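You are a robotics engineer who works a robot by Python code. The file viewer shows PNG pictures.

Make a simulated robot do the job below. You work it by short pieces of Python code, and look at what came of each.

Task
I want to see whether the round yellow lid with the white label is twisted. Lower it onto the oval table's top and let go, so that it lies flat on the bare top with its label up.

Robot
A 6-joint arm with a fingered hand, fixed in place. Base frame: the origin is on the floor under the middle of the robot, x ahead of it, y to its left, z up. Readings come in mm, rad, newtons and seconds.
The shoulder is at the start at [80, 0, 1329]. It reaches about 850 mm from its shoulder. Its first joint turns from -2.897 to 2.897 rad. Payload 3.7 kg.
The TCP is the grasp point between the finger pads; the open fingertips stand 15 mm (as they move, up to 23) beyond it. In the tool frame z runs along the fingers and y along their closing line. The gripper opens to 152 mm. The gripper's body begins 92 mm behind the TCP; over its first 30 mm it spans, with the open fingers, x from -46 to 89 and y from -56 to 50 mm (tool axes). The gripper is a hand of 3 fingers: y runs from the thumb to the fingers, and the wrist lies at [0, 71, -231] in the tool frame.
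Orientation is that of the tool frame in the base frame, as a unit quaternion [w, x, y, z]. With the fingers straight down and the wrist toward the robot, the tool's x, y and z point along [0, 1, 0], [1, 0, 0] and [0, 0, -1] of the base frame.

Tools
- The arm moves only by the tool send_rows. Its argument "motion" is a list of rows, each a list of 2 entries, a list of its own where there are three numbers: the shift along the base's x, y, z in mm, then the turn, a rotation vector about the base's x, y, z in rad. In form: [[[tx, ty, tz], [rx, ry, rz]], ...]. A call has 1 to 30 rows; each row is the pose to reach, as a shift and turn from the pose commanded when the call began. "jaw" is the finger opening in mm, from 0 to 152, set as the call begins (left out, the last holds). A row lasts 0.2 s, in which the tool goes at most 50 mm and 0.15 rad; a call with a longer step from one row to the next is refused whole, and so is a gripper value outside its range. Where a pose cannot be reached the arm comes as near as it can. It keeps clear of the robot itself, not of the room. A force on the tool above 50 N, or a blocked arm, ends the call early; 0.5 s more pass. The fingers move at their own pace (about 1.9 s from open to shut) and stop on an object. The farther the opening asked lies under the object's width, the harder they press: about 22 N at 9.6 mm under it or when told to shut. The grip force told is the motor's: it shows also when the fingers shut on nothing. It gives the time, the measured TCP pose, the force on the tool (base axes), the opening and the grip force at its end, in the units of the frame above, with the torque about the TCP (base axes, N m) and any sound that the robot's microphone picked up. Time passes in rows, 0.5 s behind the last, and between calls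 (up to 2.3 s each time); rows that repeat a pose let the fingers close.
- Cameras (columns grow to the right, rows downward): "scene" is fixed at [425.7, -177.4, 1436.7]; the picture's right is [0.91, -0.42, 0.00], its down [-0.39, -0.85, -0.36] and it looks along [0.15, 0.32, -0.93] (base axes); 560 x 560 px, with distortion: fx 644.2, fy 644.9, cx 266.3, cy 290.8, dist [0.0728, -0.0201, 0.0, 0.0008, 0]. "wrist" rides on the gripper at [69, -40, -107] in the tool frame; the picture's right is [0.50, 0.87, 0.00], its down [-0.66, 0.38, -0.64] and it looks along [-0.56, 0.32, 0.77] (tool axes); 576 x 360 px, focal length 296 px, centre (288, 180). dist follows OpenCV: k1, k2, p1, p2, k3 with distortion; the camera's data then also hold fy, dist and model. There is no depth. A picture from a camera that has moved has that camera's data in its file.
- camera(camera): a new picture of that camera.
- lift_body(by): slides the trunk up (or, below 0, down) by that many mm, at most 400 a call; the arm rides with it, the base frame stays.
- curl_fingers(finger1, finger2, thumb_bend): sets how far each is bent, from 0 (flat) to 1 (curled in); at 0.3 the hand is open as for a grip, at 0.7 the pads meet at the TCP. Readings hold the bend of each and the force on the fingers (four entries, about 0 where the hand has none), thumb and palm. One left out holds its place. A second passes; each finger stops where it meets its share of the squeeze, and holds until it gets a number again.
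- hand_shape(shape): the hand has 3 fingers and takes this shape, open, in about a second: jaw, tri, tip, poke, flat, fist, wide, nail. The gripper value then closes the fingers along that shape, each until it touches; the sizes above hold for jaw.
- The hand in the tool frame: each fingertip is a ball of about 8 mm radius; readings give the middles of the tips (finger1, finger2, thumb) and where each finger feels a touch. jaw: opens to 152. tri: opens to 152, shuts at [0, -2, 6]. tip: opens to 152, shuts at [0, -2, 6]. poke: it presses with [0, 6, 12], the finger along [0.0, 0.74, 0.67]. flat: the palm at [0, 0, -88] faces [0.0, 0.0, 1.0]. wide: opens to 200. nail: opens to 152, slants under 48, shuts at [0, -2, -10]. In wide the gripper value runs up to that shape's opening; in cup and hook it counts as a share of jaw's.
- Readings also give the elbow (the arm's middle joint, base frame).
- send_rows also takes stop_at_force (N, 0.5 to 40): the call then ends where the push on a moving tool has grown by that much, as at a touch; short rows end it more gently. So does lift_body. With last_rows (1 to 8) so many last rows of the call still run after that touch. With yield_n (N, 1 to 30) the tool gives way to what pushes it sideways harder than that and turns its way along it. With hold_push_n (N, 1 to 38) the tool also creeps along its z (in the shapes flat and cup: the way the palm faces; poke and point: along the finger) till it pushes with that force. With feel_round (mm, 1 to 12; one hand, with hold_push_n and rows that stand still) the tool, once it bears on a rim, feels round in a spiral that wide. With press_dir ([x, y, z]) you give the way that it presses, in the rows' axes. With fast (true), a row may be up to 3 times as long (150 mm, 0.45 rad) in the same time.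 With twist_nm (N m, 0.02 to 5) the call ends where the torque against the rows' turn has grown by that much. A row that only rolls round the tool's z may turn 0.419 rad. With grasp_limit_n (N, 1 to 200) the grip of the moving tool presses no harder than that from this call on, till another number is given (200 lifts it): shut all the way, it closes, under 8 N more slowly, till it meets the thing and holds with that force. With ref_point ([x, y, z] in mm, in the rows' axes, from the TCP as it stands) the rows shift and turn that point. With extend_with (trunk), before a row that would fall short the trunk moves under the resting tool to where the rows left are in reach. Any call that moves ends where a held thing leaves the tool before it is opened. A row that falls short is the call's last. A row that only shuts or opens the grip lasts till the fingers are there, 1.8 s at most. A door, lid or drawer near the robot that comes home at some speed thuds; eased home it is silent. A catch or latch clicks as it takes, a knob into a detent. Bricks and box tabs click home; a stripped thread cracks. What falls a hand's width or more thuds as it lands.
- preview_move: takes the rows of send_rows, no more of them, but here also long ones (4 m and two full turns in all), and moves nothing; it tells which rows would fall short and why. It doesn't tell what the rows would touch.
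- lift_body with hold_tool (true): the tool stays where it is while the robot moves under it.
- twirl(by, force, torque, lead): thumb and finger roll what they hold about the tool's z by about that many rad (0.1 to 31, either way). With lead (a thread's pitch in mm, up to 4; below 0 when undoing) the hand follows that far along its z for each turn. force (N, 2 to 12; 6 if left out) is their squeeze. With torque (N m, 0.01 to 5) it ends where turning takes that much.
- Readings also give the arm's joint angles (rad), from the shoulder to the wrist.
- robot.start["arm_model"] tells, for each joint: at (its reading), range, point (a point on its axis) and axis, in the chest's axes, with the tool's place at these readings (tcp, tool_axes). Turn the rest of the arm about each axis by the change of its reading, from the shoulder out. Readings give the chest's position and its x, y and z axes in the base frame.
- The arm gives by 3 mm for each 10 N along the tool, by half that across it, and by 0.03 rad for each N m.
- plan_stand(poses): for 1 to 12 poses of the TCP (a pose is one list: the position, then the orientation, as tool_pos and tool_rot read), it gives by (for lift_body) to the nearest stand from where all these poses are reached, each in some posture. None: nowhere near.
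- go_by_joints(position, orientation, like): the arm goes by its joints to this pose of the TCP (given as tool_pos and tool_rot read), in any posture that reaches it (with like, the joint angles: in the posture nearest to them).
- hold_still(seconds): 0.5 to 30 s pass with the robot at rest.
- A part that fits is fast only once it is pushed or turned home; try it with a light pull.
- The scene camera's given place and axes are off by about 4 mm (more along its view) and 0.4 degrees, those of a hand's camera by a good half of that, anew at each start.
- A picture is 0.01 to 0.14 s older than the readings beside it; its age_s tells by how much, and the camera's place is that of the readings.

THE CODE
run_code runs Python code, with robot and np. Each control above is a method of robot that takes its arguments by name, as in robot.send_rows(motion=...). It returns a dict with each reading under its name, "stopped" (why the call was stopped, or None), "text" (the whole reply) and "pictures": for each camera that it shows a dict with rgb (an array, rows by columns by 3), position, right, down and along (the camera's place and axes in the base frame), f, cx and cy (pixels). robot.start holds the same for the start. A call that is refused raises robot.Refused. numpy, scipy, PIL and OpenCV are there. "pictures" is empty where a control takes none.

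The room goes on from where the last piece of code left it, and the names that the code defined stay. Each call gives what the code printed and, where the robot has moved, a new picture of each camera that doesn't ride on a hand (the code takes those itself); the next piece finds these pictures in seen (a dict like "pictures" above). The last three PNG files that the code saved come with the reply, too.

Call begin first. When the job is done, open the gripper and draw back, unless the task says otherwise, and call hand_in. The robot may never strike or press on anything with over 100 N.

Request:
begin()

```text
The code runs in /workdir/runs/start0.
t: 0.0
tool_pos: [237.5, 181.5, 698.2]
tool_rot: [0.0, 0.707, 0.707, 0.0]
ft_force: [0.7, 1.2, -0.8]
torque: [0.01, 0.0, -0.03]
grip_width: 152.0
finger_force: 0.1
shape: jaw
bend: [0.3, 0.3, 0.3]
finger forces: [0.0, 0.2, 0.1, 0.1, 0.1, 0.0]
fingertips: [[72.6, 42.1, 6.4], [-72.6, 42.1, 5.7], [-0.3, -83.7, 6.2]]
joint angles: [-0.672, 0.0, 0.0, 1.475, 0.457, -2.011, 0.754]
elbow: [106.6, 22.3, 988.8]
trunk travel left (down, up): [-690.0, 150.0]
chest position: [1.3, -0.8, 1328.8]
chest axes: [[1.0, -0.0002, 0.0], [0.0002, 1.0, 0.0], [0.0, 0.0, 1.0]]
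at 0 s; pictures: scene
```

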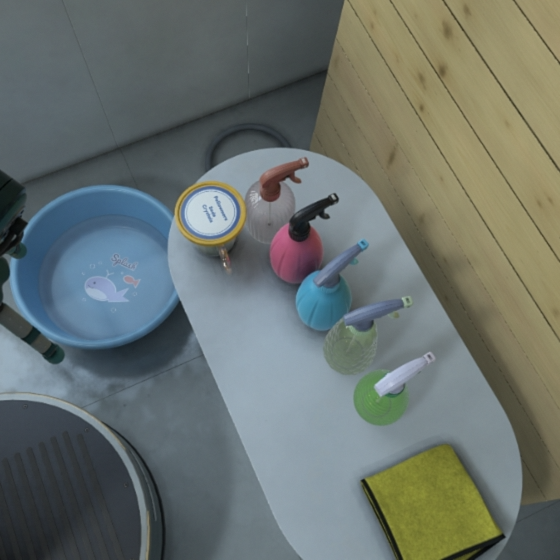

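```python
from PIL import Image
import json
print({k:v for k,v in robot.start.items() if k not in('pictures','text')})
p=robot.start['pictures']['scene']
print({k:v for k,v in p.items() if k!='rgb'})
Image.fromarray(p['rgb']).crop((150,130,330,310)).resize((900,900),Image.LANCZOS).save('a.png')
w=robot.camera(camera='wrist')
pw=w['pictures']['wrist']
print({k:v for k,v in pw.items() if k!='rgb'})
Image.fromarray(pw['rgb']).resize((1152,720),Image.LANCZOS).save('b.png')
```

```text
{'stopped': None, 't': 0.0, 'tool_pos': [237.5, 181.5, 698.2], 'tool_rot': [0.0, 0.707, 0.707, 0.0], 'ft_force': [0.7, 1.2, -0.8], 'torque': [0.01, 0.0, -0.03], 'grip_width': 152.0, 'finger_force': 0.1, 'shape': 'jaw', 'bend': [0.3, 0.3, 0.3], 'finger forces': [0.0, 0.2, 0.1, 0.1, 0.1, 0.0], 'fingertips': [[72.6, 42.1, 6.4], [-72.6, 42.1, 5.7], [-0.3, -83.7, 6.2]], 'joint angles': [-0.672, 0.0, 0.0, 1.475, 0.457, -2.011, 0.754], 'elbow': [106.6, 22.3, 988.8], 'trunk travel left (down, up)': [-690.0, 150.0], 'chest position': [1.3, -0.8, 1328.8], 'chest axes': [[1.0, -0.0002, 0.0], [0.0002, 1.0, 0.0], [0.0, 0.0, 1.0]], 'arm_model': {'at': [-0.67248, -0.00052, 0.0, 1.47463, 0.45763, -2.0101, 0.75485], 'range': [[-2.86234, 2.86234], [-1.15192, 2.16421], [0.0, 0.0], [0.03491, 2.56563], [-2.86234, 2.86234], [-2.00713, 0.95993], [-3.00197, 3.00197]], 'point': [[80.0, -0.1, 98.3], [80.0, -0.1, 0.1], [80.0, -0.1, -102.3], [107.3, 21.7, -341.3], [169.8, 71.5, -384.2], [308.4, 181.8, -401.4], [263.5, 181.8, -455.1]], 'axis': [[0.0, 0.0, -1.0], [0.6229, -0.7823, 0.0], [0.0, 0.0, 0.0], [0.6229, -0.7823, 0.0], [0.7787, 0.62, -0.0966], [0.5254, -0.7284, -0.4398], [-0.6416, 0.0004, -0.7671]], 'slides': [False, False, False, False, False, False, False], 'tcp': [238.1, 181.9, -632.1], 'tool_axes': [[0.0003, 1.0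, 0.0003], [1.0, -0.0003, 0.0016], [0.0016, 0.0003, -1.0]]}}
{'position': array([ 425.7, -177.4, 1436.7]), 'right': array([ 0.9096, -0.4154,  0.    ]), 'down': array([-0.3883, -0.8502, -0.3555]), 'along': array([ 0.1477,  0.3234, -0.9347]), 'f': 644.2, 'cx': 266.3, 'cy': 290.8, 'fy': 644.9, 'dist': array([ 0.0728, -0.0201,  0.    ,  0.0008,  0.    ]), 'model': 'radial', 'age_s': 0.028}
{'position': array([196.9, 252.6, 803.1]), 'right': array([0.8666, 0.499 , 0.0021]), 'down': array([ 0.381 , -0.6644,  0.6429]), 'along': array([ 0.3222, -0.5564, -0.7659]), 'f': 296.1, 'cx': 288.0, 'cy': 180.0, 'age_s': 0.019}
at 0 s; pictures: a.png, b.png
```

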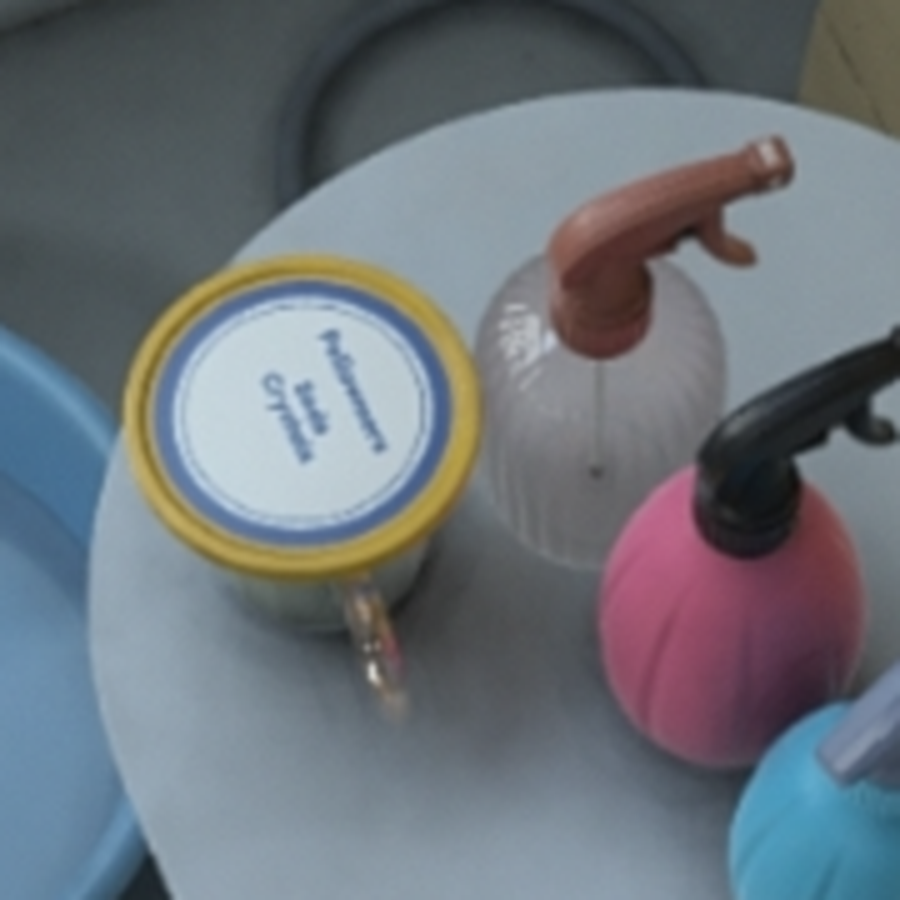

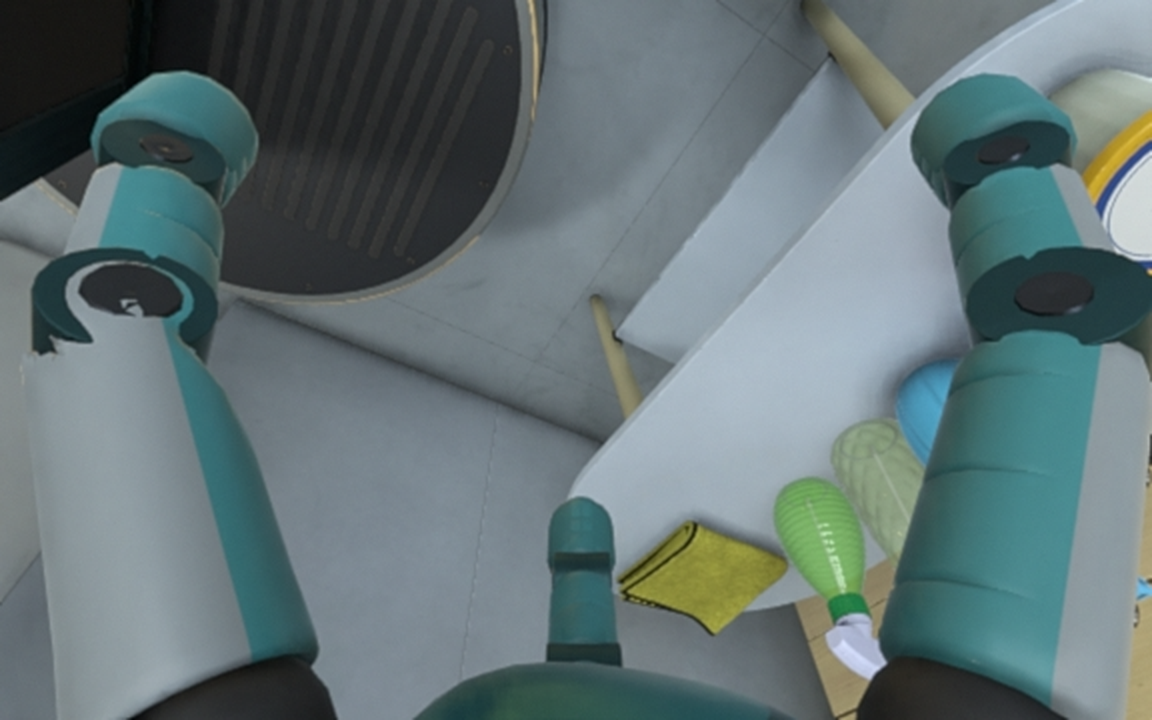

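```python
import cv2
from scipy.spatial.transform import Rotation as R
def q2R(q): return R.from_quat([q[1],q[2],q[3],q[0]])
def R2q(r):
    x,y,z,w=r.as_quat(); return [float(w),float(x),float(y),float(z)]
R0=R.from_matrix(np.array([[0,1,0],[1,0,0],[0,0,-1.]]).T)
def yawR(d): return R.from_euler('z',d,degrees=True)*R0
cmd={'p':np.array(robot.start['tool_pos'],float),'R':q2R(robot.start['tool_rot'])}
def rows_to(p,r=None,step=35,astep=0.12,p0=None,r0=None):
    p0=cmd['p'] if p0 is None else p0; r0=cmd['R'] if r0 is None else r0
    d=np.array(p,float)-p0
    rv=np.zeros(3) if r is None else (r*r0.inv()).as_rotvec()
    n=int(max(1,np.ceil(np.linalg.norm(d)/step),np.ceil(np.linalg.norm(rv)/astep)))
    return [[(d*(i+1)/n).tolist(),(rv*(i+1)/n).tolist()] for i in range(n)]
def brief(o):
    for k in ['stopped','t','tool_pos','tool_rot','ft_force','torque','grip_width','finger_force','finger forces','fingertips','joint angles','elbow']:
        if k in o: print(k,o[k],end='; ')
    print()
def move(p,r=None,step=35,astep=0.12,**kw):
    rows=rows_to(p,r,step,astep)
    o=robot.send_rows(motion=rows,**kw)
    tp=np.array(o['tool_pos'])
    if o['stopped'] is None and np.linalg.norm(tp-np.array(p))<6:
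        cmd['p']=np.array(p,float)
        if r is not None: cmd['R']=r
    else:
        cmd['p']=tp; cmd['R']=q2R(o['tool_rot']); print(o['text'])
    brief(o); return o
def ray(c,u,v):
    if 'dist' in c:
        K=np.array([[c['f'],0,c['cx']],[0,c.get('fy',c['f']),c['cy']],[0,0,1]])
        x,y=cv2.undistortPoints(np.array([[[u,v]]],float),K,np.array(c['dist'],float))[0,0]
    else: x,y=(u-c['cx'])/c['f'],(v-c['cy'])/c['f']
    d=np.array(c['along'])+x*np.array(c['right'])+y*np.array(c['down'])
    return np.array(c['position'],float),d/np.linalg.norm(d)
def atz(c,u,v,z):
    o,d=ray(c,u,v); return o+d*(z-o[2])/d[2]
def proj(c,P):
    P=np.atleast_2d(P)-np.array(c['position'])
    z=P@np.array(c['along']); x=P@np.array(c['right'])/z; y=P@np.array(c['down'])/z
    if 'dist' in c:
        k1,k2,p1,p2,k3=c['dist']; r2=x*x+y*y; s=1+k1*r2+k2*r2*r2+k3*r2**3
        x,y=x*s+2*p1*x*y+p2*(r2+2*x*x), y*s+p1*(r2+2*y*y)+2*p2*x*y
    return np.c_[c['f']*x+c['cx'],c.get('fy',c['f'])*y+c['cy']]
def tri(obs):
    A=np.zeros((3,3));b=np.zeros(3)
    for c,u,v in obs:
        o,d=ray(c,u,v);M=np.eye(3)-np.outer(d,d);A+=M;b+=M@o
    P=np.linalg.solve(A,b)
    return P,[ (proj(c,P)[0]-[u,v]).round(1).tolist() for c,u,v in obs]
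def wrist(name=None,s=2):
    c=robot.camera(camera='wrist')['pictures']['wrist']
    if name: Image.fromarray(c['rgb']).resize((576*s,360*s),Image.LANCZOS).save(name)
    return c
def crop(c,box,s,name):
    im=Image.fromarray(c['rgb']).crop(box); im.resize((im.width*s,im.height*s),Image.LANCZOS).save(name)
S0=p; W0=pw
for yaw in (0,30,60):
  for tgt in ([400,300,700],[545,300,520]):
    print(yaw,tgt,robot.preview_move(motion=rows_to(tgt,yawR(yaw)))['text'])
```

```text
0 [400, 300, 700] would fall short: row 5, 6 (row 5: the arm is stretched; short by 4.0 mm and 0.0 rad; the last pose is in reach with the trunk moved by -50.0 mm; with extend_with the robot looks for a place from which the rows are in reach)
fingertips at the last pose, as now bent (base frame): [[443.0, 373.0, 693.0], [443.0, 227.0, 693.0], [317.0, 300.0, 693.0]]
0 [545, 300, 520] would fall short: row 4, 5, 6, 7, 8, 9, 10, 11 (row 4: the arm is stretched; short by 14.0 mm and 0.0 rad; no clear posture reaches the last pose from here; with extend_with the robot looks for a place from which the rows are in reach)
fingertips at the last pose, as now bent (base frame): [[588.0, 373.0, 513.0], [588.0, 227.0, 513.0], [462.0, 300.0, 513.0]]
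30 [400, 300, 700] would fall short: row 1, 5, 6 (row 1: joint 5 at its end (1 is at the shoulder); short by 11.0 mm and 0.035 rad; no clear posture reaches the last pose from here; it does with the tool turned by [0.262, -0.454, 0.0] rad about the base axes; with extend_with the robot looks for a place from which the rows are in reach)
fingertips at the last pose, as now bent (base frame): [[400.0, 385.0, 693.0], [473.0, 258.0, 693.0], [328.0, 258.0, 693.0]]
30 [545, 300, 520] would fall short: row 4, 5, 6, 7, 8, 9, 10, 11 (row 4: the arm is stretched; short by 17.0 mm and 0.017 rad; no clear posture reaches the last pose from here; with extend_with the robot looks for a place from which the rows are in reach)
fingertips at the last pose, as now bent (base frame): [[545.0, 385.0, 513.0], [618.0, 258.0, 513.0], [473.0, 258.0, 513.0]]
60 [400, 300, 700] would fall short: row 1, 2, 3, 4, 5, 7, 8, 9 (row 1: joint 5 at its end (1 is at the shoulder); short by 18.0 mm and 0.087 rad; no clear posture reaches the last pose from here; it does with the tool turned by [0.454, -0.262, 0.0] rad about the base axes; with extend_with the robot looks for a place from which the rows are in reach)
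fingertips at the last pose, as now bent (base frame): [[358.0, 373.0, 693.0], [485.0, 300.0, 693.0], [359.0, 228.0, 693.0]]
60 [545, 300, 520] would fall short: row 4, 5, 6, 7, 8, 9, 10, 11 (row 4: the arm is stretched; short by 20.0 mm and 0.052 rad; no clear posture reaches the last pose from here; with extend_with the robot looks for a place from which the rows are in reach)
fingertips at the last pose, as now bent (base frame): [[503.0, 373.0, 513.0], [630.0, 300.0, 513.0], [504.0, 228.0, 513.0]]
at 0 s; pictures: scene
```

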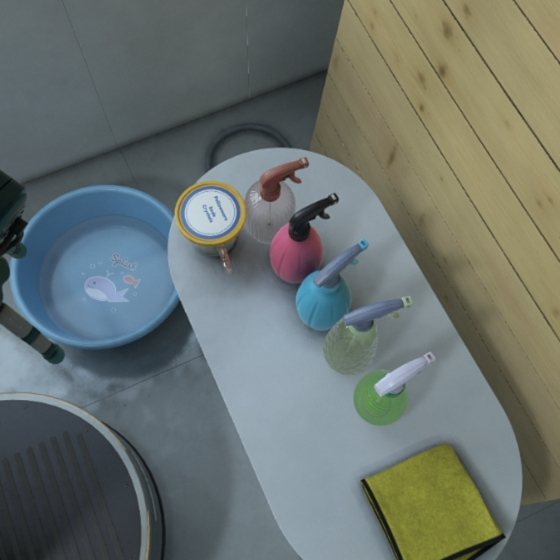

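```python
from scipy.optimize import least_squares
am=robot.start['arm_model']
AT=np.array(am['at']);PT=np.array(am['point']);AX=np.array(am['axis']);RG=np.array(am['range'])
TA=np.array(am['tool_axes']).T; TCP0=np.array(am['tcp'])
def fk(q,cz,pts=False):
    Rm=np.eye(3);t=np.zeros(3);P=[]
    for i in range(7):
        P.append(Rm@PT[i]+t+[1.3,-0.8,cz])
        if i==2: continue
        Ri=R.from_rotvec(AX[i]/np.linalg.norm(AX[i])*(q[i]-AT[i])).as_matrix()
        t=t+Rm@(PT[i]-Ri@PT[i]);Rm=Rm@Ri
    p=Rm@TCP0+t+[1.3,-0.8,cz]
    if pts: return np.array(P+[p])
    return p,Rm@TA
idx=[0,1,3,4,5,6]
def ik(p,r,cz,q0):
    Rt=r.as_matrix()
    def f(x):
        q=np.zeros(7);q[idx]=x
        pp,Rm=fk(q,cz)
        return np.r_[(pp-p)/200,R.from_matrix(Rm@Rt.T).as_rotvec()]
    x0=np.clip(np.array(q0)[idx],RG[idx,0]+1e-3,RG[idx,1]-1e-3)
    s=least_squares(f,x0,bounds=(RG[idx,0],RG[idx,1]),max_nfev=60)
    q=np.zeros(7);q[idx]=s.x
    return q,np.linalg.norm(s.fun)
for cz in (1150,1050,950):
  for yaw in (-180,-150,-120,-90,-60,-30,0,30,60,90,120,150):
    s=''
    for tgt in ([545,300,505],[545,300,650],[520,50,420]):
        q,e=ik(np.array(tgt),yawR(yaw),cz,AT)
        s+=f' | {e:.3f} {q[idx].round(2)}'
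    print(cz,yaw,s)
```

```text
1150 -180  | 0.159 [-0.64  0.75  0.24  2.23  0.48  1.37] | 0.517 [-0.43  1.03  0.03  0.43 -0.45  3.  ] | 0.072 [-0.14  0.53  0.24  2.06  0.1   1.18]
1150 -150  | 0.134 [-0.55  0.76  0.19  0.16 -0.18  3.  ] | 0.138 [-0.53  0.59  1.08  0.13 -0.97  3.  ] | 0.087 [-0.05  0.53  0.24  1.25 -0.3   1.52]
1150 -120  | 0.148 [-0.52  0.74  0.24  0.87 -0.41  1.9 ] | 0.000 [-0.51  0.62  1.04  0.39 -1.07  2.52] | 0.149 [ 0.01  0.56  0.24  1.09 -0.64  1.22]
1150 -90  | 0.220 [-0.48  0.76  0.24  0.93 -0.73  1.41] | 0.000 [-0.46  0.74  0.8   0.65 -1.26  1.92] | 0.229 [ 0.02  0.59  0.24  0.87 -0.91  0.96]
1150 -60  | 0.312 [-0.47  0.78  0.24  0.79 -1.01  1.07] | 0.029 [-0.45  1.01  0.24  0.71 -1.35  1.3 ] | 0.306 [ 0.    0.61  0.24  0.63 -1.12  0.68]
1150 -30  | 0.399 [-0.49  0.81  0.24  0.59 -1.23  0.74] | 0.131 [-0.47  1.03  0.24  0.57 -1.58  0.9 ] | 0.363 [-0.04  0.63  0.24  0.36 -1.26  0.39]
1150 0  | 0.460 [-0.52  0.82  0.24  0.32 -1.37  0.4 ] | 0.204 [-0.51  1.04  0.24  0.33 -1.74  0.49] | 0.388 [-0.1   0.64  0.24  0.07 -1.32  0.07]
1150 30  | 0.485 [-0.57  0.83  0.24  0.03 -1.43  0.04] | 0.233 [-0.57  1.05  0.24  0.03 -1.8   0.04] | 0.378 [-0.16  0.64  0.24 -0.23 -1.3  -0.25]
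1150 60  | 0.469 [-0.62  0.82  0.24 -0.27 -1.39 -0.33] | 0.213 [-0.63  1.04  0.24 -0.27 -1.76 -0.4 ] | 0.334 [-0.21  0.62  0.24 -0.51 -1.19 -0.55]
1150 90  | 0.413 [-0.66  0.81  0.24 -0.54 -1.26 -0.68] | 0.149 [-0.67  1.03  0.24 -0.53 -1.62 -0.82] | 0.265 [-0.25  0.6   0.24 -0.77 -1.01 -0.84]
1150 120  | 0.331 [-0.68  0.79  0.24 -0.76 -1.06 -1.  ] | 0.051 [-0.7   1.01  0.24 -0.69 -1.4  -1.22] | 0.184 [-0.25  0.57  0.24 -1.   -0.77 -1.1 ]
1150 150  | 0.238 [-0.68  0.76  0.24 -0.91 -0.79 -1.34] | 0.000 [-0.7   0.78  0.72 -0.68 -1.3  -1.8 ] | 0.110 [-0.21  0.54  0.24 -1.2  -0.46 -1.37]
1050 -180  | 0.452 [-0.44  0.94  0.03  0.46 -0.28  3.  ] | 0.663 [-0.46  0.62  1.38  0.13 -1.27  3.  ] | 0.149 [-0.04  0.25  1.14  0.17 -0.68  3.  ]
1050 -150  | 0.118 [-0.53  0.62  0.86  0.14 -0.78  3.  ] | 0.172 [-0.54  0.64  1.38  0.1  -1.32  3.  ] | 0.000 [-0.04  0.27  1.12  0.43 -0.8   2.45]
1050 -120  | 0.000 [-0.51  0.65  0.81  0.44 -0.88  2.42] | 0.000 [-0.51  0.67  1.34  0.34 -1.39  2.65] | 0.000 [ 0.03  0.37  0.97  0.7  -1.08  1.81]
1050 -90  | 0.000 [-0.46  0.86  0.37  0.74 -1.02  1.7 ] | 0.000 [-0.46  0.75  1.16  0.61 -1.56  2.14] | 0.000 [ 0.05  0.55  0.66  0.72 -1.32  1.3 ]
1050 -60  | 0.102 [-0.45  0.94  0.24  0.73 -1.25  1.23] | 0.000 [-0.45  0.9   0.85  0.71 -1.76  1.63] | 0.045 [ 0.02  0.76  0.24  0.59 -1.4   0.8 ]
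1050 -30  | 0.200 [-0.47  0.96  0.24  0.57 -1.47  0.85] | 0.016 [-0.47  1.19  0.24  0.59 -1.8   1.02] | 0.112 [-0.03  0.78  0.24  0.35 -1.55  0.45]
1050 0  | 0.270 [-0.52  0.97  0.24  0.32 -1.63  0.46] | 0.093 [-0.51  1.2   0.24  0.35 -1.97  0.56] | 0.142 [-0.1   0.79  0.24  0.06 -1.62  0.08]
1050 30  | 0.298 [-0.57  0.98  0.24  0.03 -1.69  0.04] | 0.125 [-0.57  1.22  0.18  0.03 -2.01  0.05] | 0.130 [-0.17  0.79  0.24 -0.22 -1.59 -0.29]
1050 60  | 0.280 [-0.62  0.97  0.24 -0.27 -1.65 -0.38] | 0.103 [-0.63  1.2   0.24 -0.29 -1.99 -0.46] | 0.079 [-0.23  0.77  0.24 -0.49 -1.48 -0.65]
1050 90  | 0.217 [-0.67  0.96  0.24 -0.52 -1.51 -0.78] | 0.035 [-0.68  1.19  0.24 -0.55 -1.84 -0.93] | 0.000 [-0.27  0.69  0.37 -0.69 -1.35 -1.04]
1050 120  | 0.123 [-0.7   0.94  0.24 -0.71 -1.3  -1.15] | 0.000 [-0.7   0.94  0.77 -0.71 -1.79 -1.53] | 0.000 [-0.27  0.44  0.86 -0.73 -1.2  -1.58]
1050 150  | 0.016 [-0.69  0.93  0.24 -0.78 -1.03 -1.55] | 0.000 [-0.7   0.78  1.11 -0.65 -1.6  -2.04] | 0.000 [-0.22  0.31  1.07 -0.59 -0.91 -2.14]
950 -180  | 0.639 [-0.42  0.6   1.2   0.24 -1.07  3.  ] | 0.651 [-0.61  0.75  1.62 -0.22 -1.66  3.  ] | 0.194 [-0.03  0.21  1.58  0.15 -1.08  3.  ]
950 -150  | 0.158 [-0.53  0.6   1.27  0.12 -1.17  3.  ] | 0.192 [-0.56  0.77  1.53  0.04 -1.6   3.  ] | 0.000 [-0.04  0.24  1.56  0.33 -1.18  2.63]
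950 -120  | 0.000 [-0.51  0.63  1.23  0.35 -1.25  2.6 ] | 0.000 [-0.51  0.8   1.48  0.34 -1.65  2.74] | 0.000 [ 0.03  0.32  1.44  0.61 -1.41  2.08]
950 -90  | 0.000 [-0.46  0.73  1.03  0.62 -1.44  2.05] | 0.000 [-0.46  0.87  1.32  0.63 -1.78  2.3 ] | 0.000 [ 0.05  0.43  1.25  0.7  -1.69  1.61]
950 -60  | 0.000 [-0.45  0.91  0.66  0.7  -1.62  1.52] | 0.000 [-0.45  0.99  1.05  0.77 -1.97  1.84] | 0.000 [ 0.02  0.56  1.03  0.63 -1.93  1.15]
950 -30  | 0.061 [-0.47  1.12  0.24  0.57 -1.7   0.96] | 0.046 [-0.47  1.32  0.31  0.63 -2.01  1.16] | 0.041 [-0.03  0.75  0.65  0.38 -2.01  0.61]
950 0  | 0.136 [-0.51  1.13  0.24  0.34 -1.87  0.53] | 0.072 [-0.52  1.44  0.03  0.37 -2.01  0.6 ] | 0.036 [-0.1   0.85  0.43  0.07 -2.01  0.11]
950 30  | 0.167 [-0.57  1.13  0.24  0.03 -1.94  0.05] | 0.181 [-0.57  1.43  0.03  0.04 -2.01  0.06] | 0.041 [-0.17  0.82  0.51 -0.25 -2.01 -0.38]
950 60  | 0.147 [-0.63  1.13  0.24 -0.28 -1.89 -0.43] | 0.106 [-0.62  1.43  0.03 -0.31 -2.01 -0.5 ] | 0.000 [-0.23  0.62  0.93 -0.54 -2.01 -0.93]
950 90  | 0.079 [-0.67  1.12  0.24 -0.54 -1.74 -0.88] | 0.019 [-0.68  1.44  0.03 -0.56 -1.92 -0.97] | 0.000 [-0.27  0.49  1.16 -0.69 -1.8  -1.41]
950 120  | 0.000 [-0.7   0.97  0.53 -0.69 -1.64 -1.39] | 0.007 [-0.7   1.02  0.98 -0.77 -2.01 -1.74] | 0.000 [-0.27  0.37  1.36 -0.67 -1.53 -1.87]
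950 150  | 0.000 [-0.7   0.76  0.98 -0.65 -1.48 -1.95] | 0.000 [-0.7   0.89  1.27 -0.67 -1.82 -2.21] | 0.000 [-0.22  0.27  1.51 -0.48 -1.27 -2.37]
at 0 s; pictures: none, as the robot has not moved
```

```python
for cz in (1329,1250,1150,1100):
  for tgt in ([300,200,750],[380,220,750],[450,200,720],[480,250,700]):
    s=''
    for yaw in (120,135,150):
        q,e=ik(np.array(tgt),yawR(yaw),cz,[-0.7,0.5,0,1.1,-0.6,-1.5,-1.9])
        s+=f' | {e:.3f} {q[idx].round(2)}'
    print(cz,tgt,s)
q1,e=ik(np.array([330,200,760]),yawR(135),1329,[-0.7,0.5,0,1.1,-0.6,-1.5,-1.9]);print(q1,e)
for a in np.linspace(0,1,11):
    pp,Rm=fk(AT+(q1-AT)*a,1328.8);print(pp.round(),Rm[:,2].round(2))
```

```text
1329 [300, 200, 750]  | 0.000 [-0.96  0.06  1.6  -0.67 -1.92 -1.29] | 0.000 [-0.98  0.01  1.67 -0.7  -1.77 -1.49] | 0.000 [-0.98 -0.04  1.73 -0.7  -1.61 -1.69]
1329 [380, 220, 750]  | 0.000 [-0.82  0.27  1.33 -0.68 -1.78 -1.36] | 0.000 [-0.83  0.21  1.41 -0.7  -1.64 -1.57] | 0.000 [-0.82  0.15  1.49 -0.68 -1.48 -1.79]
1329 [450, 200, 720]  | 0.000 [-0.67  0.43  0.96 -0.69 -1.52 -1.34] | 0.000 [-0.67  0.35  1.08 -0.71 -1.39 -1.57] | 0.000 [-0.66  0.29  1.18 -0.68 -1.24 -1.81]
1329 [480, 250, 700]  | 0.057 [-0.71  0.77  0.24 -0.73 -1.21 -1.05] | 0.007 [-0.71  0.75  0.24 -0.81 -1.09 -1.22] | 0.000 [-0.7   0.56  0.63 -0.76 -1.07 -1.57]
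1250 [300, 200, 750]  | 0.130 [-0.93  0.02  1.91 -0.72 -2.01 -1.5 ] | 0.000 [-0.98  0.04  1.94 -0.77 -2.   -1.7 ] | 0.000 [-0.98 -0.01  2.   -0.73 -1.84 -1.89]
1250 [380, 220, 750]  | 0.000 [-0.82  0.28  1.62 -0.74 -2.   -1.56] | 0.000 [-0.83  0.22  1.69 -0.73 -1.86 -1.77] | 0.000 [-0.82  0.17  1.77 -0.69 -1.71 -1.97]
1250 [450, 200, 720]  | 0.000 [-0.67  0.38  1.34 -0.71 -1.78 -1.56] | 0.000 [-0.67  0.32  1.43 -0.69 -1.63 -1.78] | 0.000 [-0.66  0.27  1.51 -0.64 -1.49 -2.01]
1250 [480, 250, 700]  | 0.000 [-0.71  0.6   0.89 -0.68 -1.62 -1.37] | 0.000 [-0.71  0.52  1.03 -0.7  -1.51 -1.61] | 0.000 [-0.7   0.45  1.15 -0.66 -1.38 -1.86]
1150 [300, 200, 750]  | 0.372 [-0.91 -0.02  2.25 -0.8  -2.01 -1.73] | 0.237 [-0.95  0.02  2.25 -0.83 -2.01 -1.95] | 0.108 [-0.98  0.06  2.28 -0.81 -2.01 -2.15]
1150 [380, 220, 750]  | 0.252 [-0.81  0.26  1.93 -0.84 -2.01 -1.82] | 0.109 [-0.83  0.28  1.96 -0.82 -2.01 -2.02] | 0.000 [-0.82  0.29  2.01 -0.75 -1.99 -2.22]
1150 [450, 200, 720]  | 0.029 [-0.66  0.43  1.63 -0.79 -2.01 -1.81] | 0.000 [-0.67  0.39  1.71 -0.74 -1.9  -2.01] | 0.000 [-0.66  0.34  1.79 -0.65 -1.77 -2.22]
1150 [480, 250, 700]  | 0.000 [-0.71  0.59  1.28 -0.74 -1.92 -1.63] | 0.000 [-0.71  0.53  1.39 -0.72 -1.79 -1.86] | 0.000 [-0.7   0.48  1.49 -0.65 -1.66 -2.08]
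1100 [300, 200, 750]  | 0.487 [-0.93 -0.    2.38 -0.89 -2.01 -1.85] | 0.356 [-0.98  0.05  2.38 -0.91 -2.01 -2.06] | 0.234 [-0.99  0.08  2.4  -0.87 -2.01 -2.26]
1100 [380, 220, 750]  | 0.365 [-0.84  0.28  2.05 -0.93 -2.01 -1.95] | 0.227 [-0.84  0.31  2.07 -0.9  -2.01 -2.14] | 0.106 [-0.83  0.33  2.11 -0.81 -2.01 -2.33]
1100 [450, 200, 720]  | 0.153 [-0.67  0.45  1.75 -0.84 -2.01 -1.93] | 0.013 [-0.67  0.45  1.81 -0.79 -2.01 -2.13] | 0.000 [-0.66  0.41  1.89 -0.68 -1.91 -2.33]
1100 [480, 250, 700]  | 0.034 [-0.71  0.62  1.4  -0.78 -2.01 -1.75] | 0.000 [-0.71  0.58  1.51 -0.75 -1.91 -1.97] | 0.000 [-0.7   0.53  1.6  -0.67 -1.79 -2.18]
[-0.90081996  0.06178075  0.          1.64194091 -0.70568775 -1.74659111
 -1.56853468] 7.69535730429446e-11
[239. 181. 697.] [ 0.  0. -1.]
[261. 195. 697.] [ 0.1   0.09 -0.99]
[279. 208. 700.] [ 0.15  0.18 -0.97]
[292. 220. 706.] [ 0.18  0.25 -0.95]
[301. 230. 712.] [ 0.18  0.31 -0.93]
[307. 236. 718.] [ 0.15  0.35 -0.93]
[311. 238. 725.] [ 0.1   0.35 -0.93]
[314. 235. 731.] [ 0.06  0.31 -0.95]
[317. 228. 738.] [ 0.02  0.24 -0.97]
[322. 216. 747.] [-0.    0.13 -0.99]
[330. 200. 760.] [-0. -0. -1.]
at 0 s; pictures: none, as the robot has not moved
```

```python
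rows=[]
for a in np.linspace(0,1,25)[1:]:
    pp,Rm=fk(AT+(q1-AT)*a,1328.8)
    rows.append([(pp-cmd['p']).tolist(),(R.from_matrix(Rm)*cmd['R'].inv()).as_rotvec().tolist()])
pv=robot.preview_move(motion=rows);print(pv['text'])
if 'fall short' not in pv['text'] or 'none' in pv['text'].lower()[:30]:
    o=robot.send_rows(motion=rows);print(o['text'])
    cmd['p']=np.array([330,200,760.]);cmd['R']=yawR(135)
    W1=wrist('b.png')
```

```text
every row is in reach
fingertips at the last pose, as now bent (base frame): [[249.0, 179.0, 753.0], [352.0, 282.0, 753.0], [390.0, 141.0, 753.0]]
t: 5.2
tool_pos: [330.3, 201.8, 759.5]
tool_rot: [0.001, -0.383, 0.924, 0.0]
ft_force: [0.2, -0.8, -0.5]
torque: [-0.01, 0.01, 0.01]
grip_width: 152.0
finger_force: 0.0
shape: jaw
bend: [0.3, 0.3, 0.3]
finger forces: [0.1, 0.0, 0.0, 0.1, 0.1, 0.0]
fingertips: [[72.6, 42.1, 6.4], [-72.6, 42.1, 5.7], [-0.3, -83.7, 6.2]]
joint angles: [-0.897, 0.063, 0.0, 1.637, -0.705, -1.74, -1.569]
elbow: [113.6, 41.6, 992.0]
joints allow a turn about the tool's z of: [0.349, -1.222]
trunk travel left (down, up): [-690.0, 150.0]
chest position: [1.2, -0.8, 1328.8]
chest axes: [[1.0, 0.0, 0.0001], [0.0, 1.0, -0.0001], [-0.0001, 0.0001, 1.0]]
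at 5 s; pictures: scene, b.png
```

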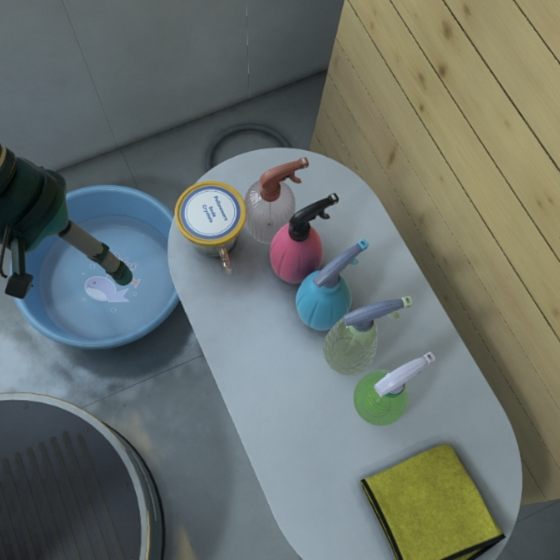

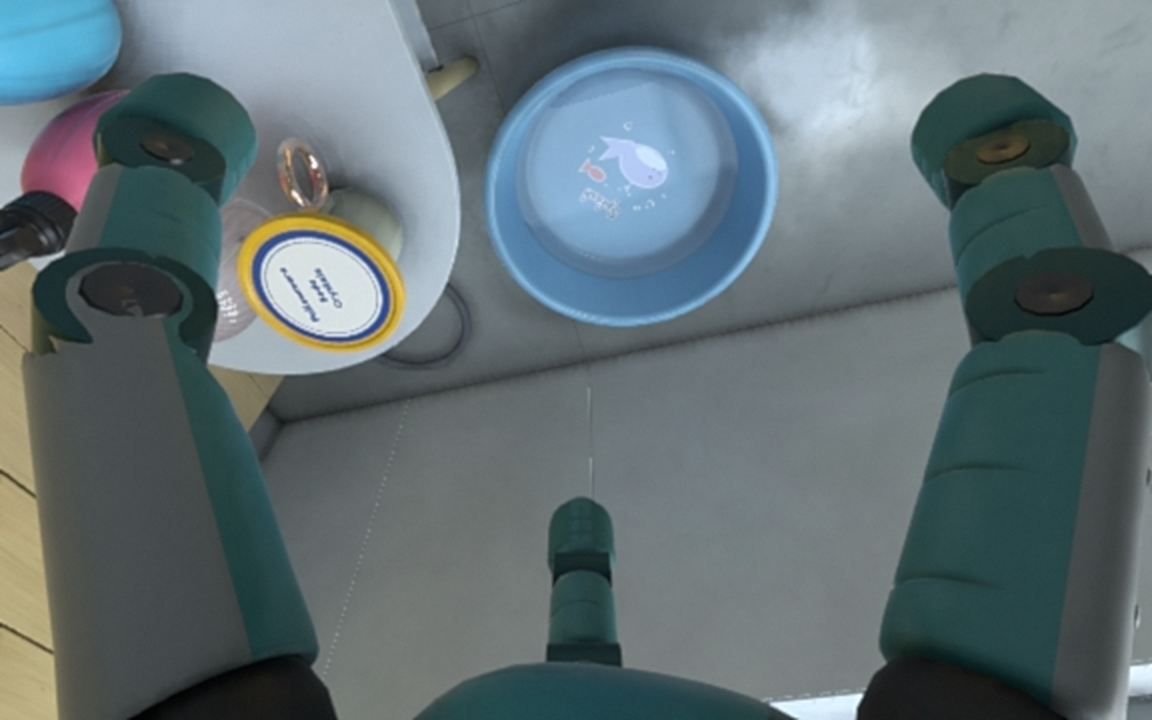

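```python
print(tri([(S0,210.3,212.3),(W1,160.5,143)]))
print('black neck',tri([(S0,299,228),(W1,22,110)]))
o=move([430,170,750],yawR(135))
o=robot.lift_body(by=-120,hold_tool=True);brief(o);print(o['chest position'])
W2=wrist('b.png')
```

```text
(array([546.38526259, 303.75033047, 507.95261745]), [[0.2, 0.5], [0.1, 0.6]])
black neck (array([654.0767888 , 201.53390579, 547.36469195]), [[0.2, 0.9], [0.3, 1.2]])
stopped None; t 6.3; tool_pos [433.3, 170.2, 748.8]; tool_rot [0.0, -0.383, 0.924, 0.001]; ft_force [-0.4, 0.3, 0.5]; torque [-0.03, -0.02, -0.02]; grip_width 152.0; finger_force 0.0; finger forces [0.0, 0.0, 0.1, 0.0, 0.0, 0.0]; fingertips [[72.6, 42.1, 6.4], [-72.6, 42.1, 5.7], [-0.3, -83.7, 6.2]]; joint angles [-0.625, 0.227, 0.0, 1.386, -0.686, -1.501, -1.719]; elbow [168.4, 67.2, 1007.3]; 
stopped None; t 8.6; tool_pos [432.4, 170.2, 752.0]; tool_rot [0.002, -0.382, 0.924, 0.001]; ft_force [1.1, -0.2, 0.5]; torque [0.0, 0.03, 0.01]; grip_width 152.0; finger_force 0.2; finger forces [0.0, 0.1, 0.0, 0.0, 0.0, 0.0]; fingertips [[72.6, 42.1, 6.4], [-72.6, 42.1, 5.7], [-0.3, -83.7, 6.2]]; joint angles [-0.628, 0.272, 0.0, 1.778, -0.719, -1.836, -1.998]; elbow [177.8, 74.0, 891.3]; 
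[-0.5, 0.2, 1211.0]
at 9 s; pictures: scene, b.png
```

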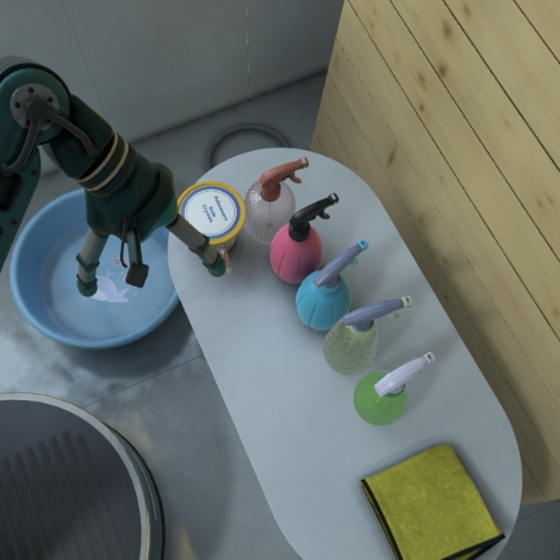

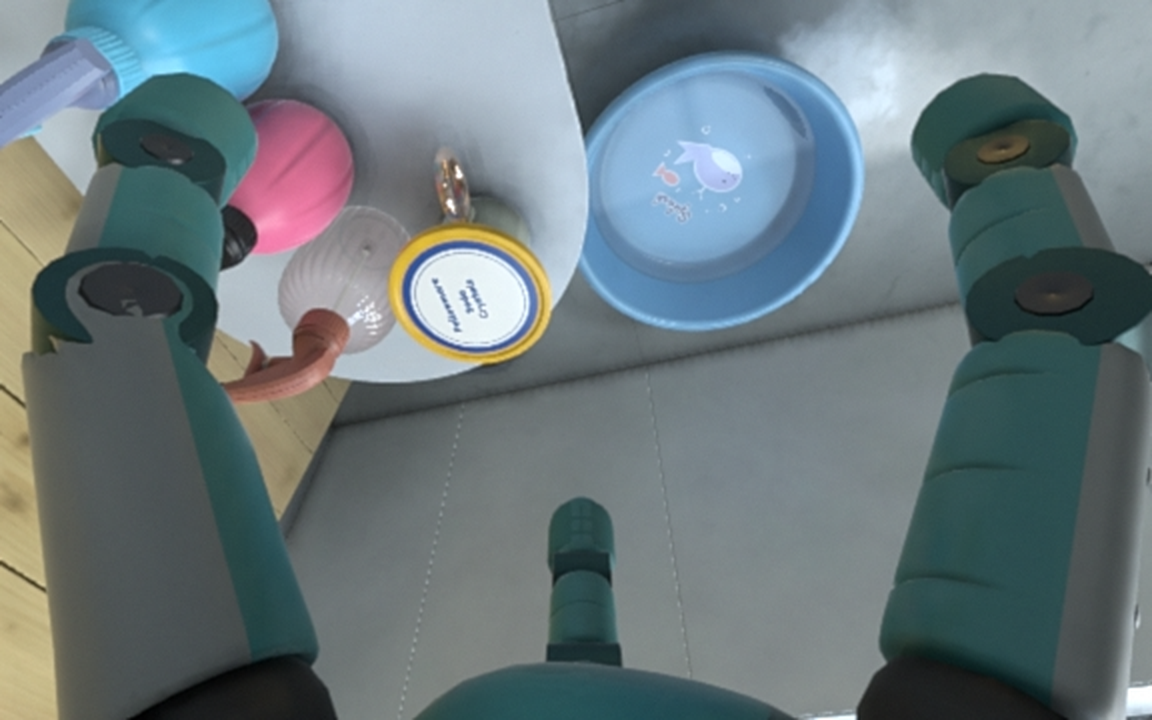

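```python
print(tri([(S0,210.3,212.3),(W1,160.5,143),(W2,235.3,148.5)]))
print('red neck',tri([(S0,270,190),(W2,160,167)]))
print('red nozzle top',tri([(S0,268,177),(W2,158,184)]))
print('clear bottom',tri([(S0,269.2,224.2),(W2,184,124)]))
o=move([450,140,640],yawR(135))
o=robot.lift_body(by=-160,hold_tool=True);brief(o);print(o['chest position'])
W3=wrist('a.png')
print(robot.preview_move(motion=rows_to([470,130,520],yawR(135)))['text'])
```

```text
(array([546.6066942 , 303.60074847, 506.78218321]), [[0.4, 0.9], [0.2, 0.1], [0.1, 0.9]])
red neck (array([643.93094367, 285.64648996, 538.05603361]), [[0.2, 0.3], [0.2, 0.4]])
red nozzle top (array([645.27174815, 296.5961893 , 560.24761395]), [[0.1, 0.2], [0.1, 0.2]])
clear bottom (array([642.41200289, 284.98186072, 422.38408326]), [[-0.0, -0.1], [-0.0, -0.1]])
stopped None; t 9.7; tool_pos [452.7, 140.8, 640.4]; tool_rot [-0.001, -0.382, 0.924, 0.002]; ft_force [0.8, -0.9, 0.9]; torque [0.01, 0.02, 0.02]; grip_width 152.0; finger_force 0.0; finger forces [0.0, 0.0, 0.0, 0.0, 0.0, 0.0]; fingertips [[72.6, 42.1, 6.4], [-72.6, 42.1, 5.7], [-0.3, -83.7, 6.2]]; joint angles [-0.531, 0.229, 0.0, 1.419, -0.672, -1.47, -1.817]; elbow [176.5, 58.1, 889.6]; 
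stopped None; t 12.7; tool_pos [453.2, 139.6, 641.1]; tool_rot [-0.001, -0.382, 0.924, 0.0]; ft_force [0.1, -0.1, -0.6]; torque [0.0, 0.0, 0.0]; grip_width 152.0; finger_force 0.1; finger forces [0.0, 0.0, 0.0, 0.0, 0.0, 0.0]; fingertips [[72.6, 42.1, 6.4], [-72.6, 42.1, 5.7], [-0.3, -83.7, 6.2]]; joint angles [-0.532, 0.34, 0.0, 1.892, -0.724, -1.922, -2.19]; elbow [206.0, 71.6, 741.4]; 
[0.3, 0.8, 1049.2]
every row is in reach
fingertips at the last pose, as now bent (base frame): [[392.0, 109.0, 515.0], [495.0, 212.0, 515.0], [533.0, 71.0, 515.0]]
at 13 s; pictures: scene, a.png
```

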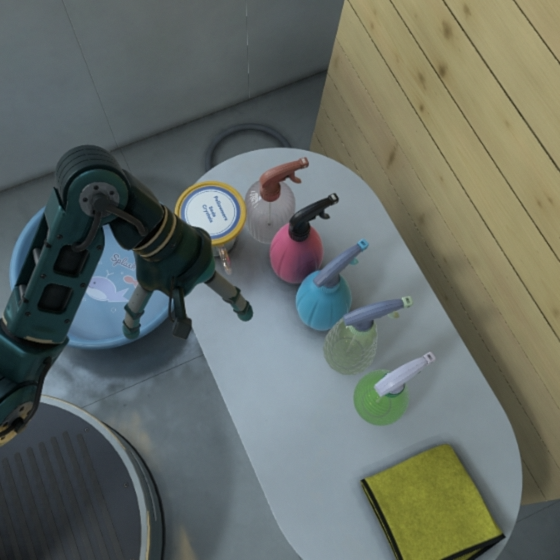

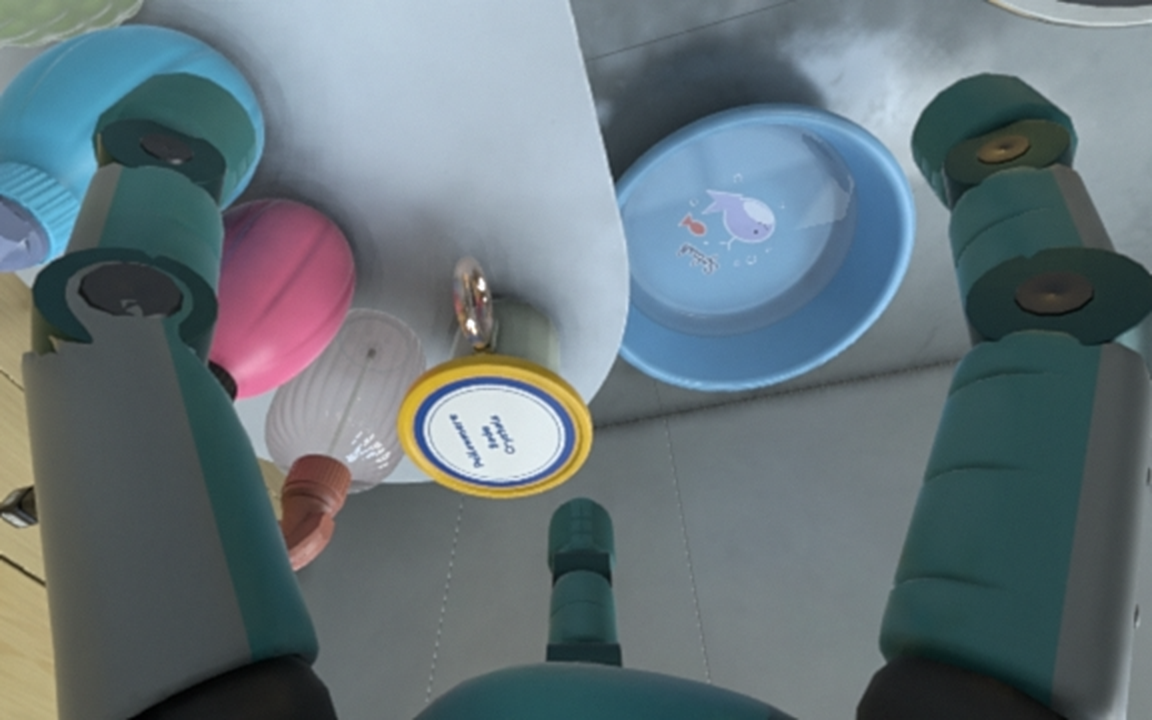

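```python
o=move([455,150,545],yawR(135))
W4=wrist('a.png')
Image.fromarray(W4['rgb']).crop((160,180,340,360)).rotate(180).resize((1080,1080),Image.LANCZOS).save('b.png')
Image.fromarray(W3['rgb']).crop((160,110,340,260)).rotate(180).resize((1080,900),Image.LANCZOS).save('c.png')
```

```text
stopped None; t 13.7; tool_pos [458.7, 152.1, 545.0]; tool_rot [-0.002, -0.382, 0.924, 0.001]; ft_force [0.5, -0.1, 0.1]; torque [-0.03, 0.0, -0.02]; grip_width 152.0; finger_force 0.0; finger forces [0.1, 0.1, 0.1, 0.0, 0.0, 0.0]; fingertips [[72.6, 42.1, 6.4], [-72.6, 42.1, 5.7], [-0.3, -83.7, 6.2]]; joint angles [-0.55, 0.272, 0.0, 1.602, -0.677, -1.658, -1.944]; elbow [188.4, 67.3, 731.5];
at 14 s; pictures: scene, a.png, b.png, c.png
```

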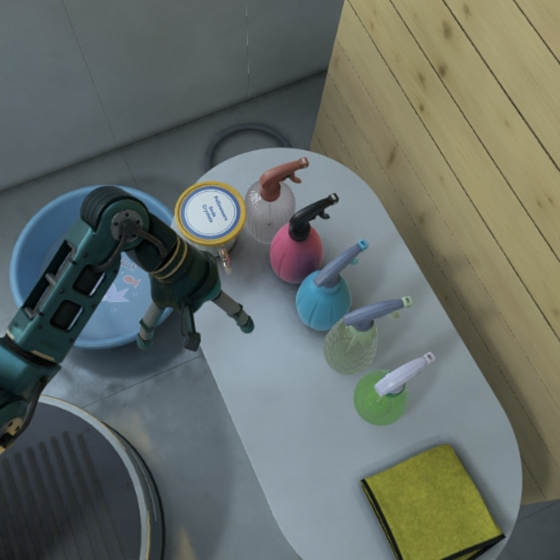

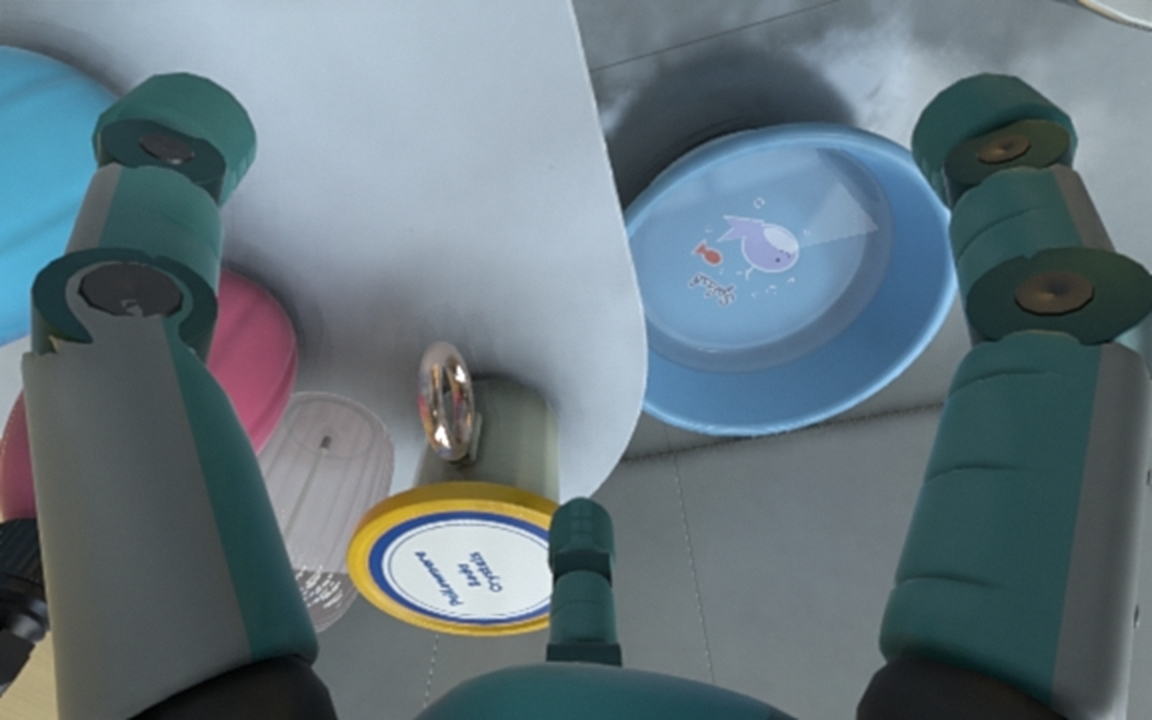

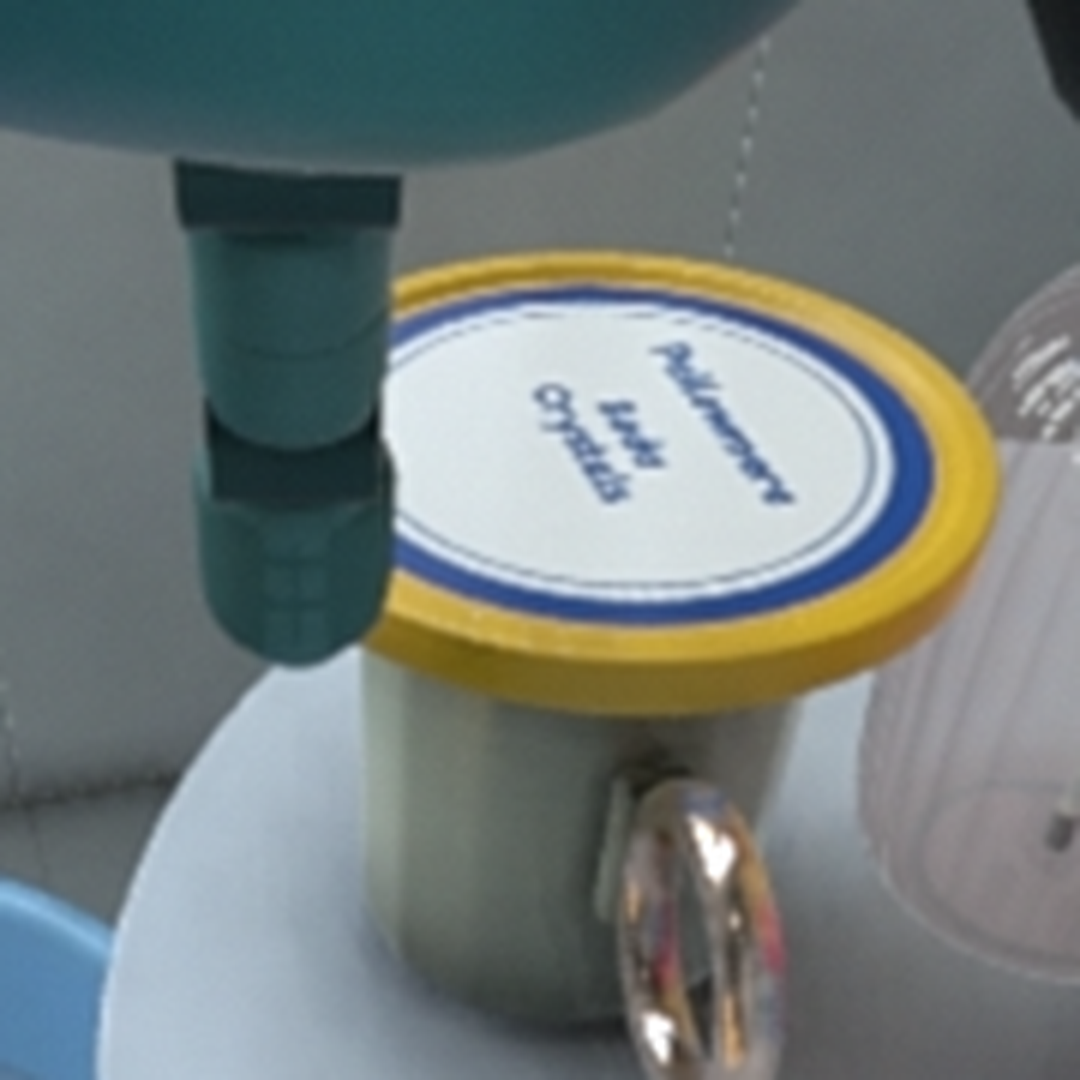

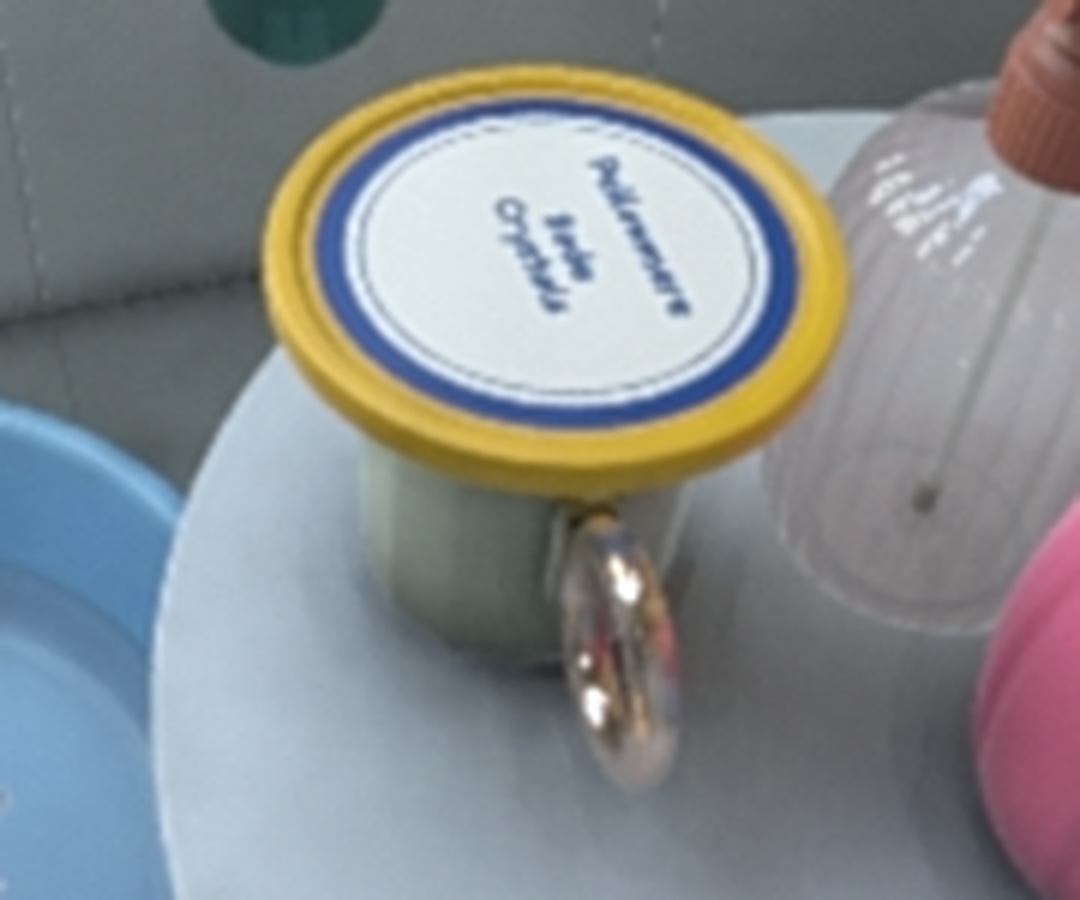

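```python
from scipy.ndimage import map_coordinates, gaussian_filter
def edge_pts(c,C,r0,r1,feat,n=72,sign=1,thr=0):
    im=c['rgb'].astype(float); F=feat(im); out=[]
    rs=np.linspace(r0,r1,60)
    for a in np.linspace(0,2*np.pi,n,endpoint=False):
        P=C+np.c_[rs*np.cos(a),rs*np.sin(a),0*rs]
        uv=proj(c,P); v=map_coordinates(F,[uv[:,1],uv[:,0]],order=1)
        g=sign*np.gradient(gaussian_filter(v,2)); k=np.argmax(g)
        if 3<k<56 and g[k]>thr: out.append([*uv[k],a])
    return np.array(out)
yel=lambda im:(im[...,0]+im[...,1])/2-im[...,2]
C=np.array([546.6,303.6,507.])
views=[S0,W1,W2,W3,W4]
E=[edge_pts(c,C,41,53,yel,thr=2) for c in views]
def res(x,use,E):
    r=[]
    n=np.array([x[4],x[5],1.]);n/=np.linalg.norm(n)
    for i in use:
        for u,v,a in E[i]:
            o,d=ray(views[i],u,v);t=((x[:3]-o)@n)/(d@n);r.append(np.linalg.norm(o+t*d-x[:3])-x[3])
    return np.array(r)
for use in ([0,1,2,3,4],[1,2,3,4],[2,3,4]):
    s=least_squares(res,[*C,46,0,0],args=(use,E),loss='soft_l1',f_scale=0.5);print(use,s.x.round(3),np.std(s.fun))
s=least_squares(res,[*C,46,0,0],args=([1,2,3,4],E),loss='soft_l1',f_scale=0.5);LC=s.x[:3]
def draw(c,circs,box,s,name,rot=0):
    im=np.array(Image.fromarray(c['rgb']).crop(box).resize(((box[2]-box[0])*s,(box[3]-box[1])*s),Image.LANCZOS))
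    for C_,r,col in circs:
        a=np.linspace(0,2*np.pi,120);uv=(proj(c,np.array(C_)+np.c_[r*np.cos(a),r*np.sin(a),0*a])+0.5-box[:2])*s
        for q in uv: cv2.circle(im,(int(q[0]),int(q[1])),1,col,-1)
    Image.fromarray(im).rotate(rot).save(name)
circs=[(LC,s.x[3],(255,0,0)),(LC+[0,0,1],56,(0,255,0)),(LC+[0,0,-8],56,(255,0,255)),([546,303,415],36,(0,255,255))]
draw(W4,circs,(160,180,340,340),6,'a.png',180);draw(W3,circs,(180,130,320,260),7,'b.png',180)
```

```text
[0, 1, 2, 3, 4] [ 5.48880e+02  3.06441e+02  5.03714e+02  4.84090e+01 -6.00000e-03
 -4.00000e-03] 1.037335640185858
[1, 2, 3, 4] [ 5.49233e+02  3.06376e+02  5.03552e+02  4.83830e+01 -5.00000e-03
 -6.00000e-03] 0.7314071086988222
[2, 3, 4] [ 5.48757e+02  3.05608e+02  5.04047e+02  4.82630e+01 -5.00000e-03
 -6.00000e-03] 0.4137651000721075
at 14 s; pictures: a.png, b.png
```

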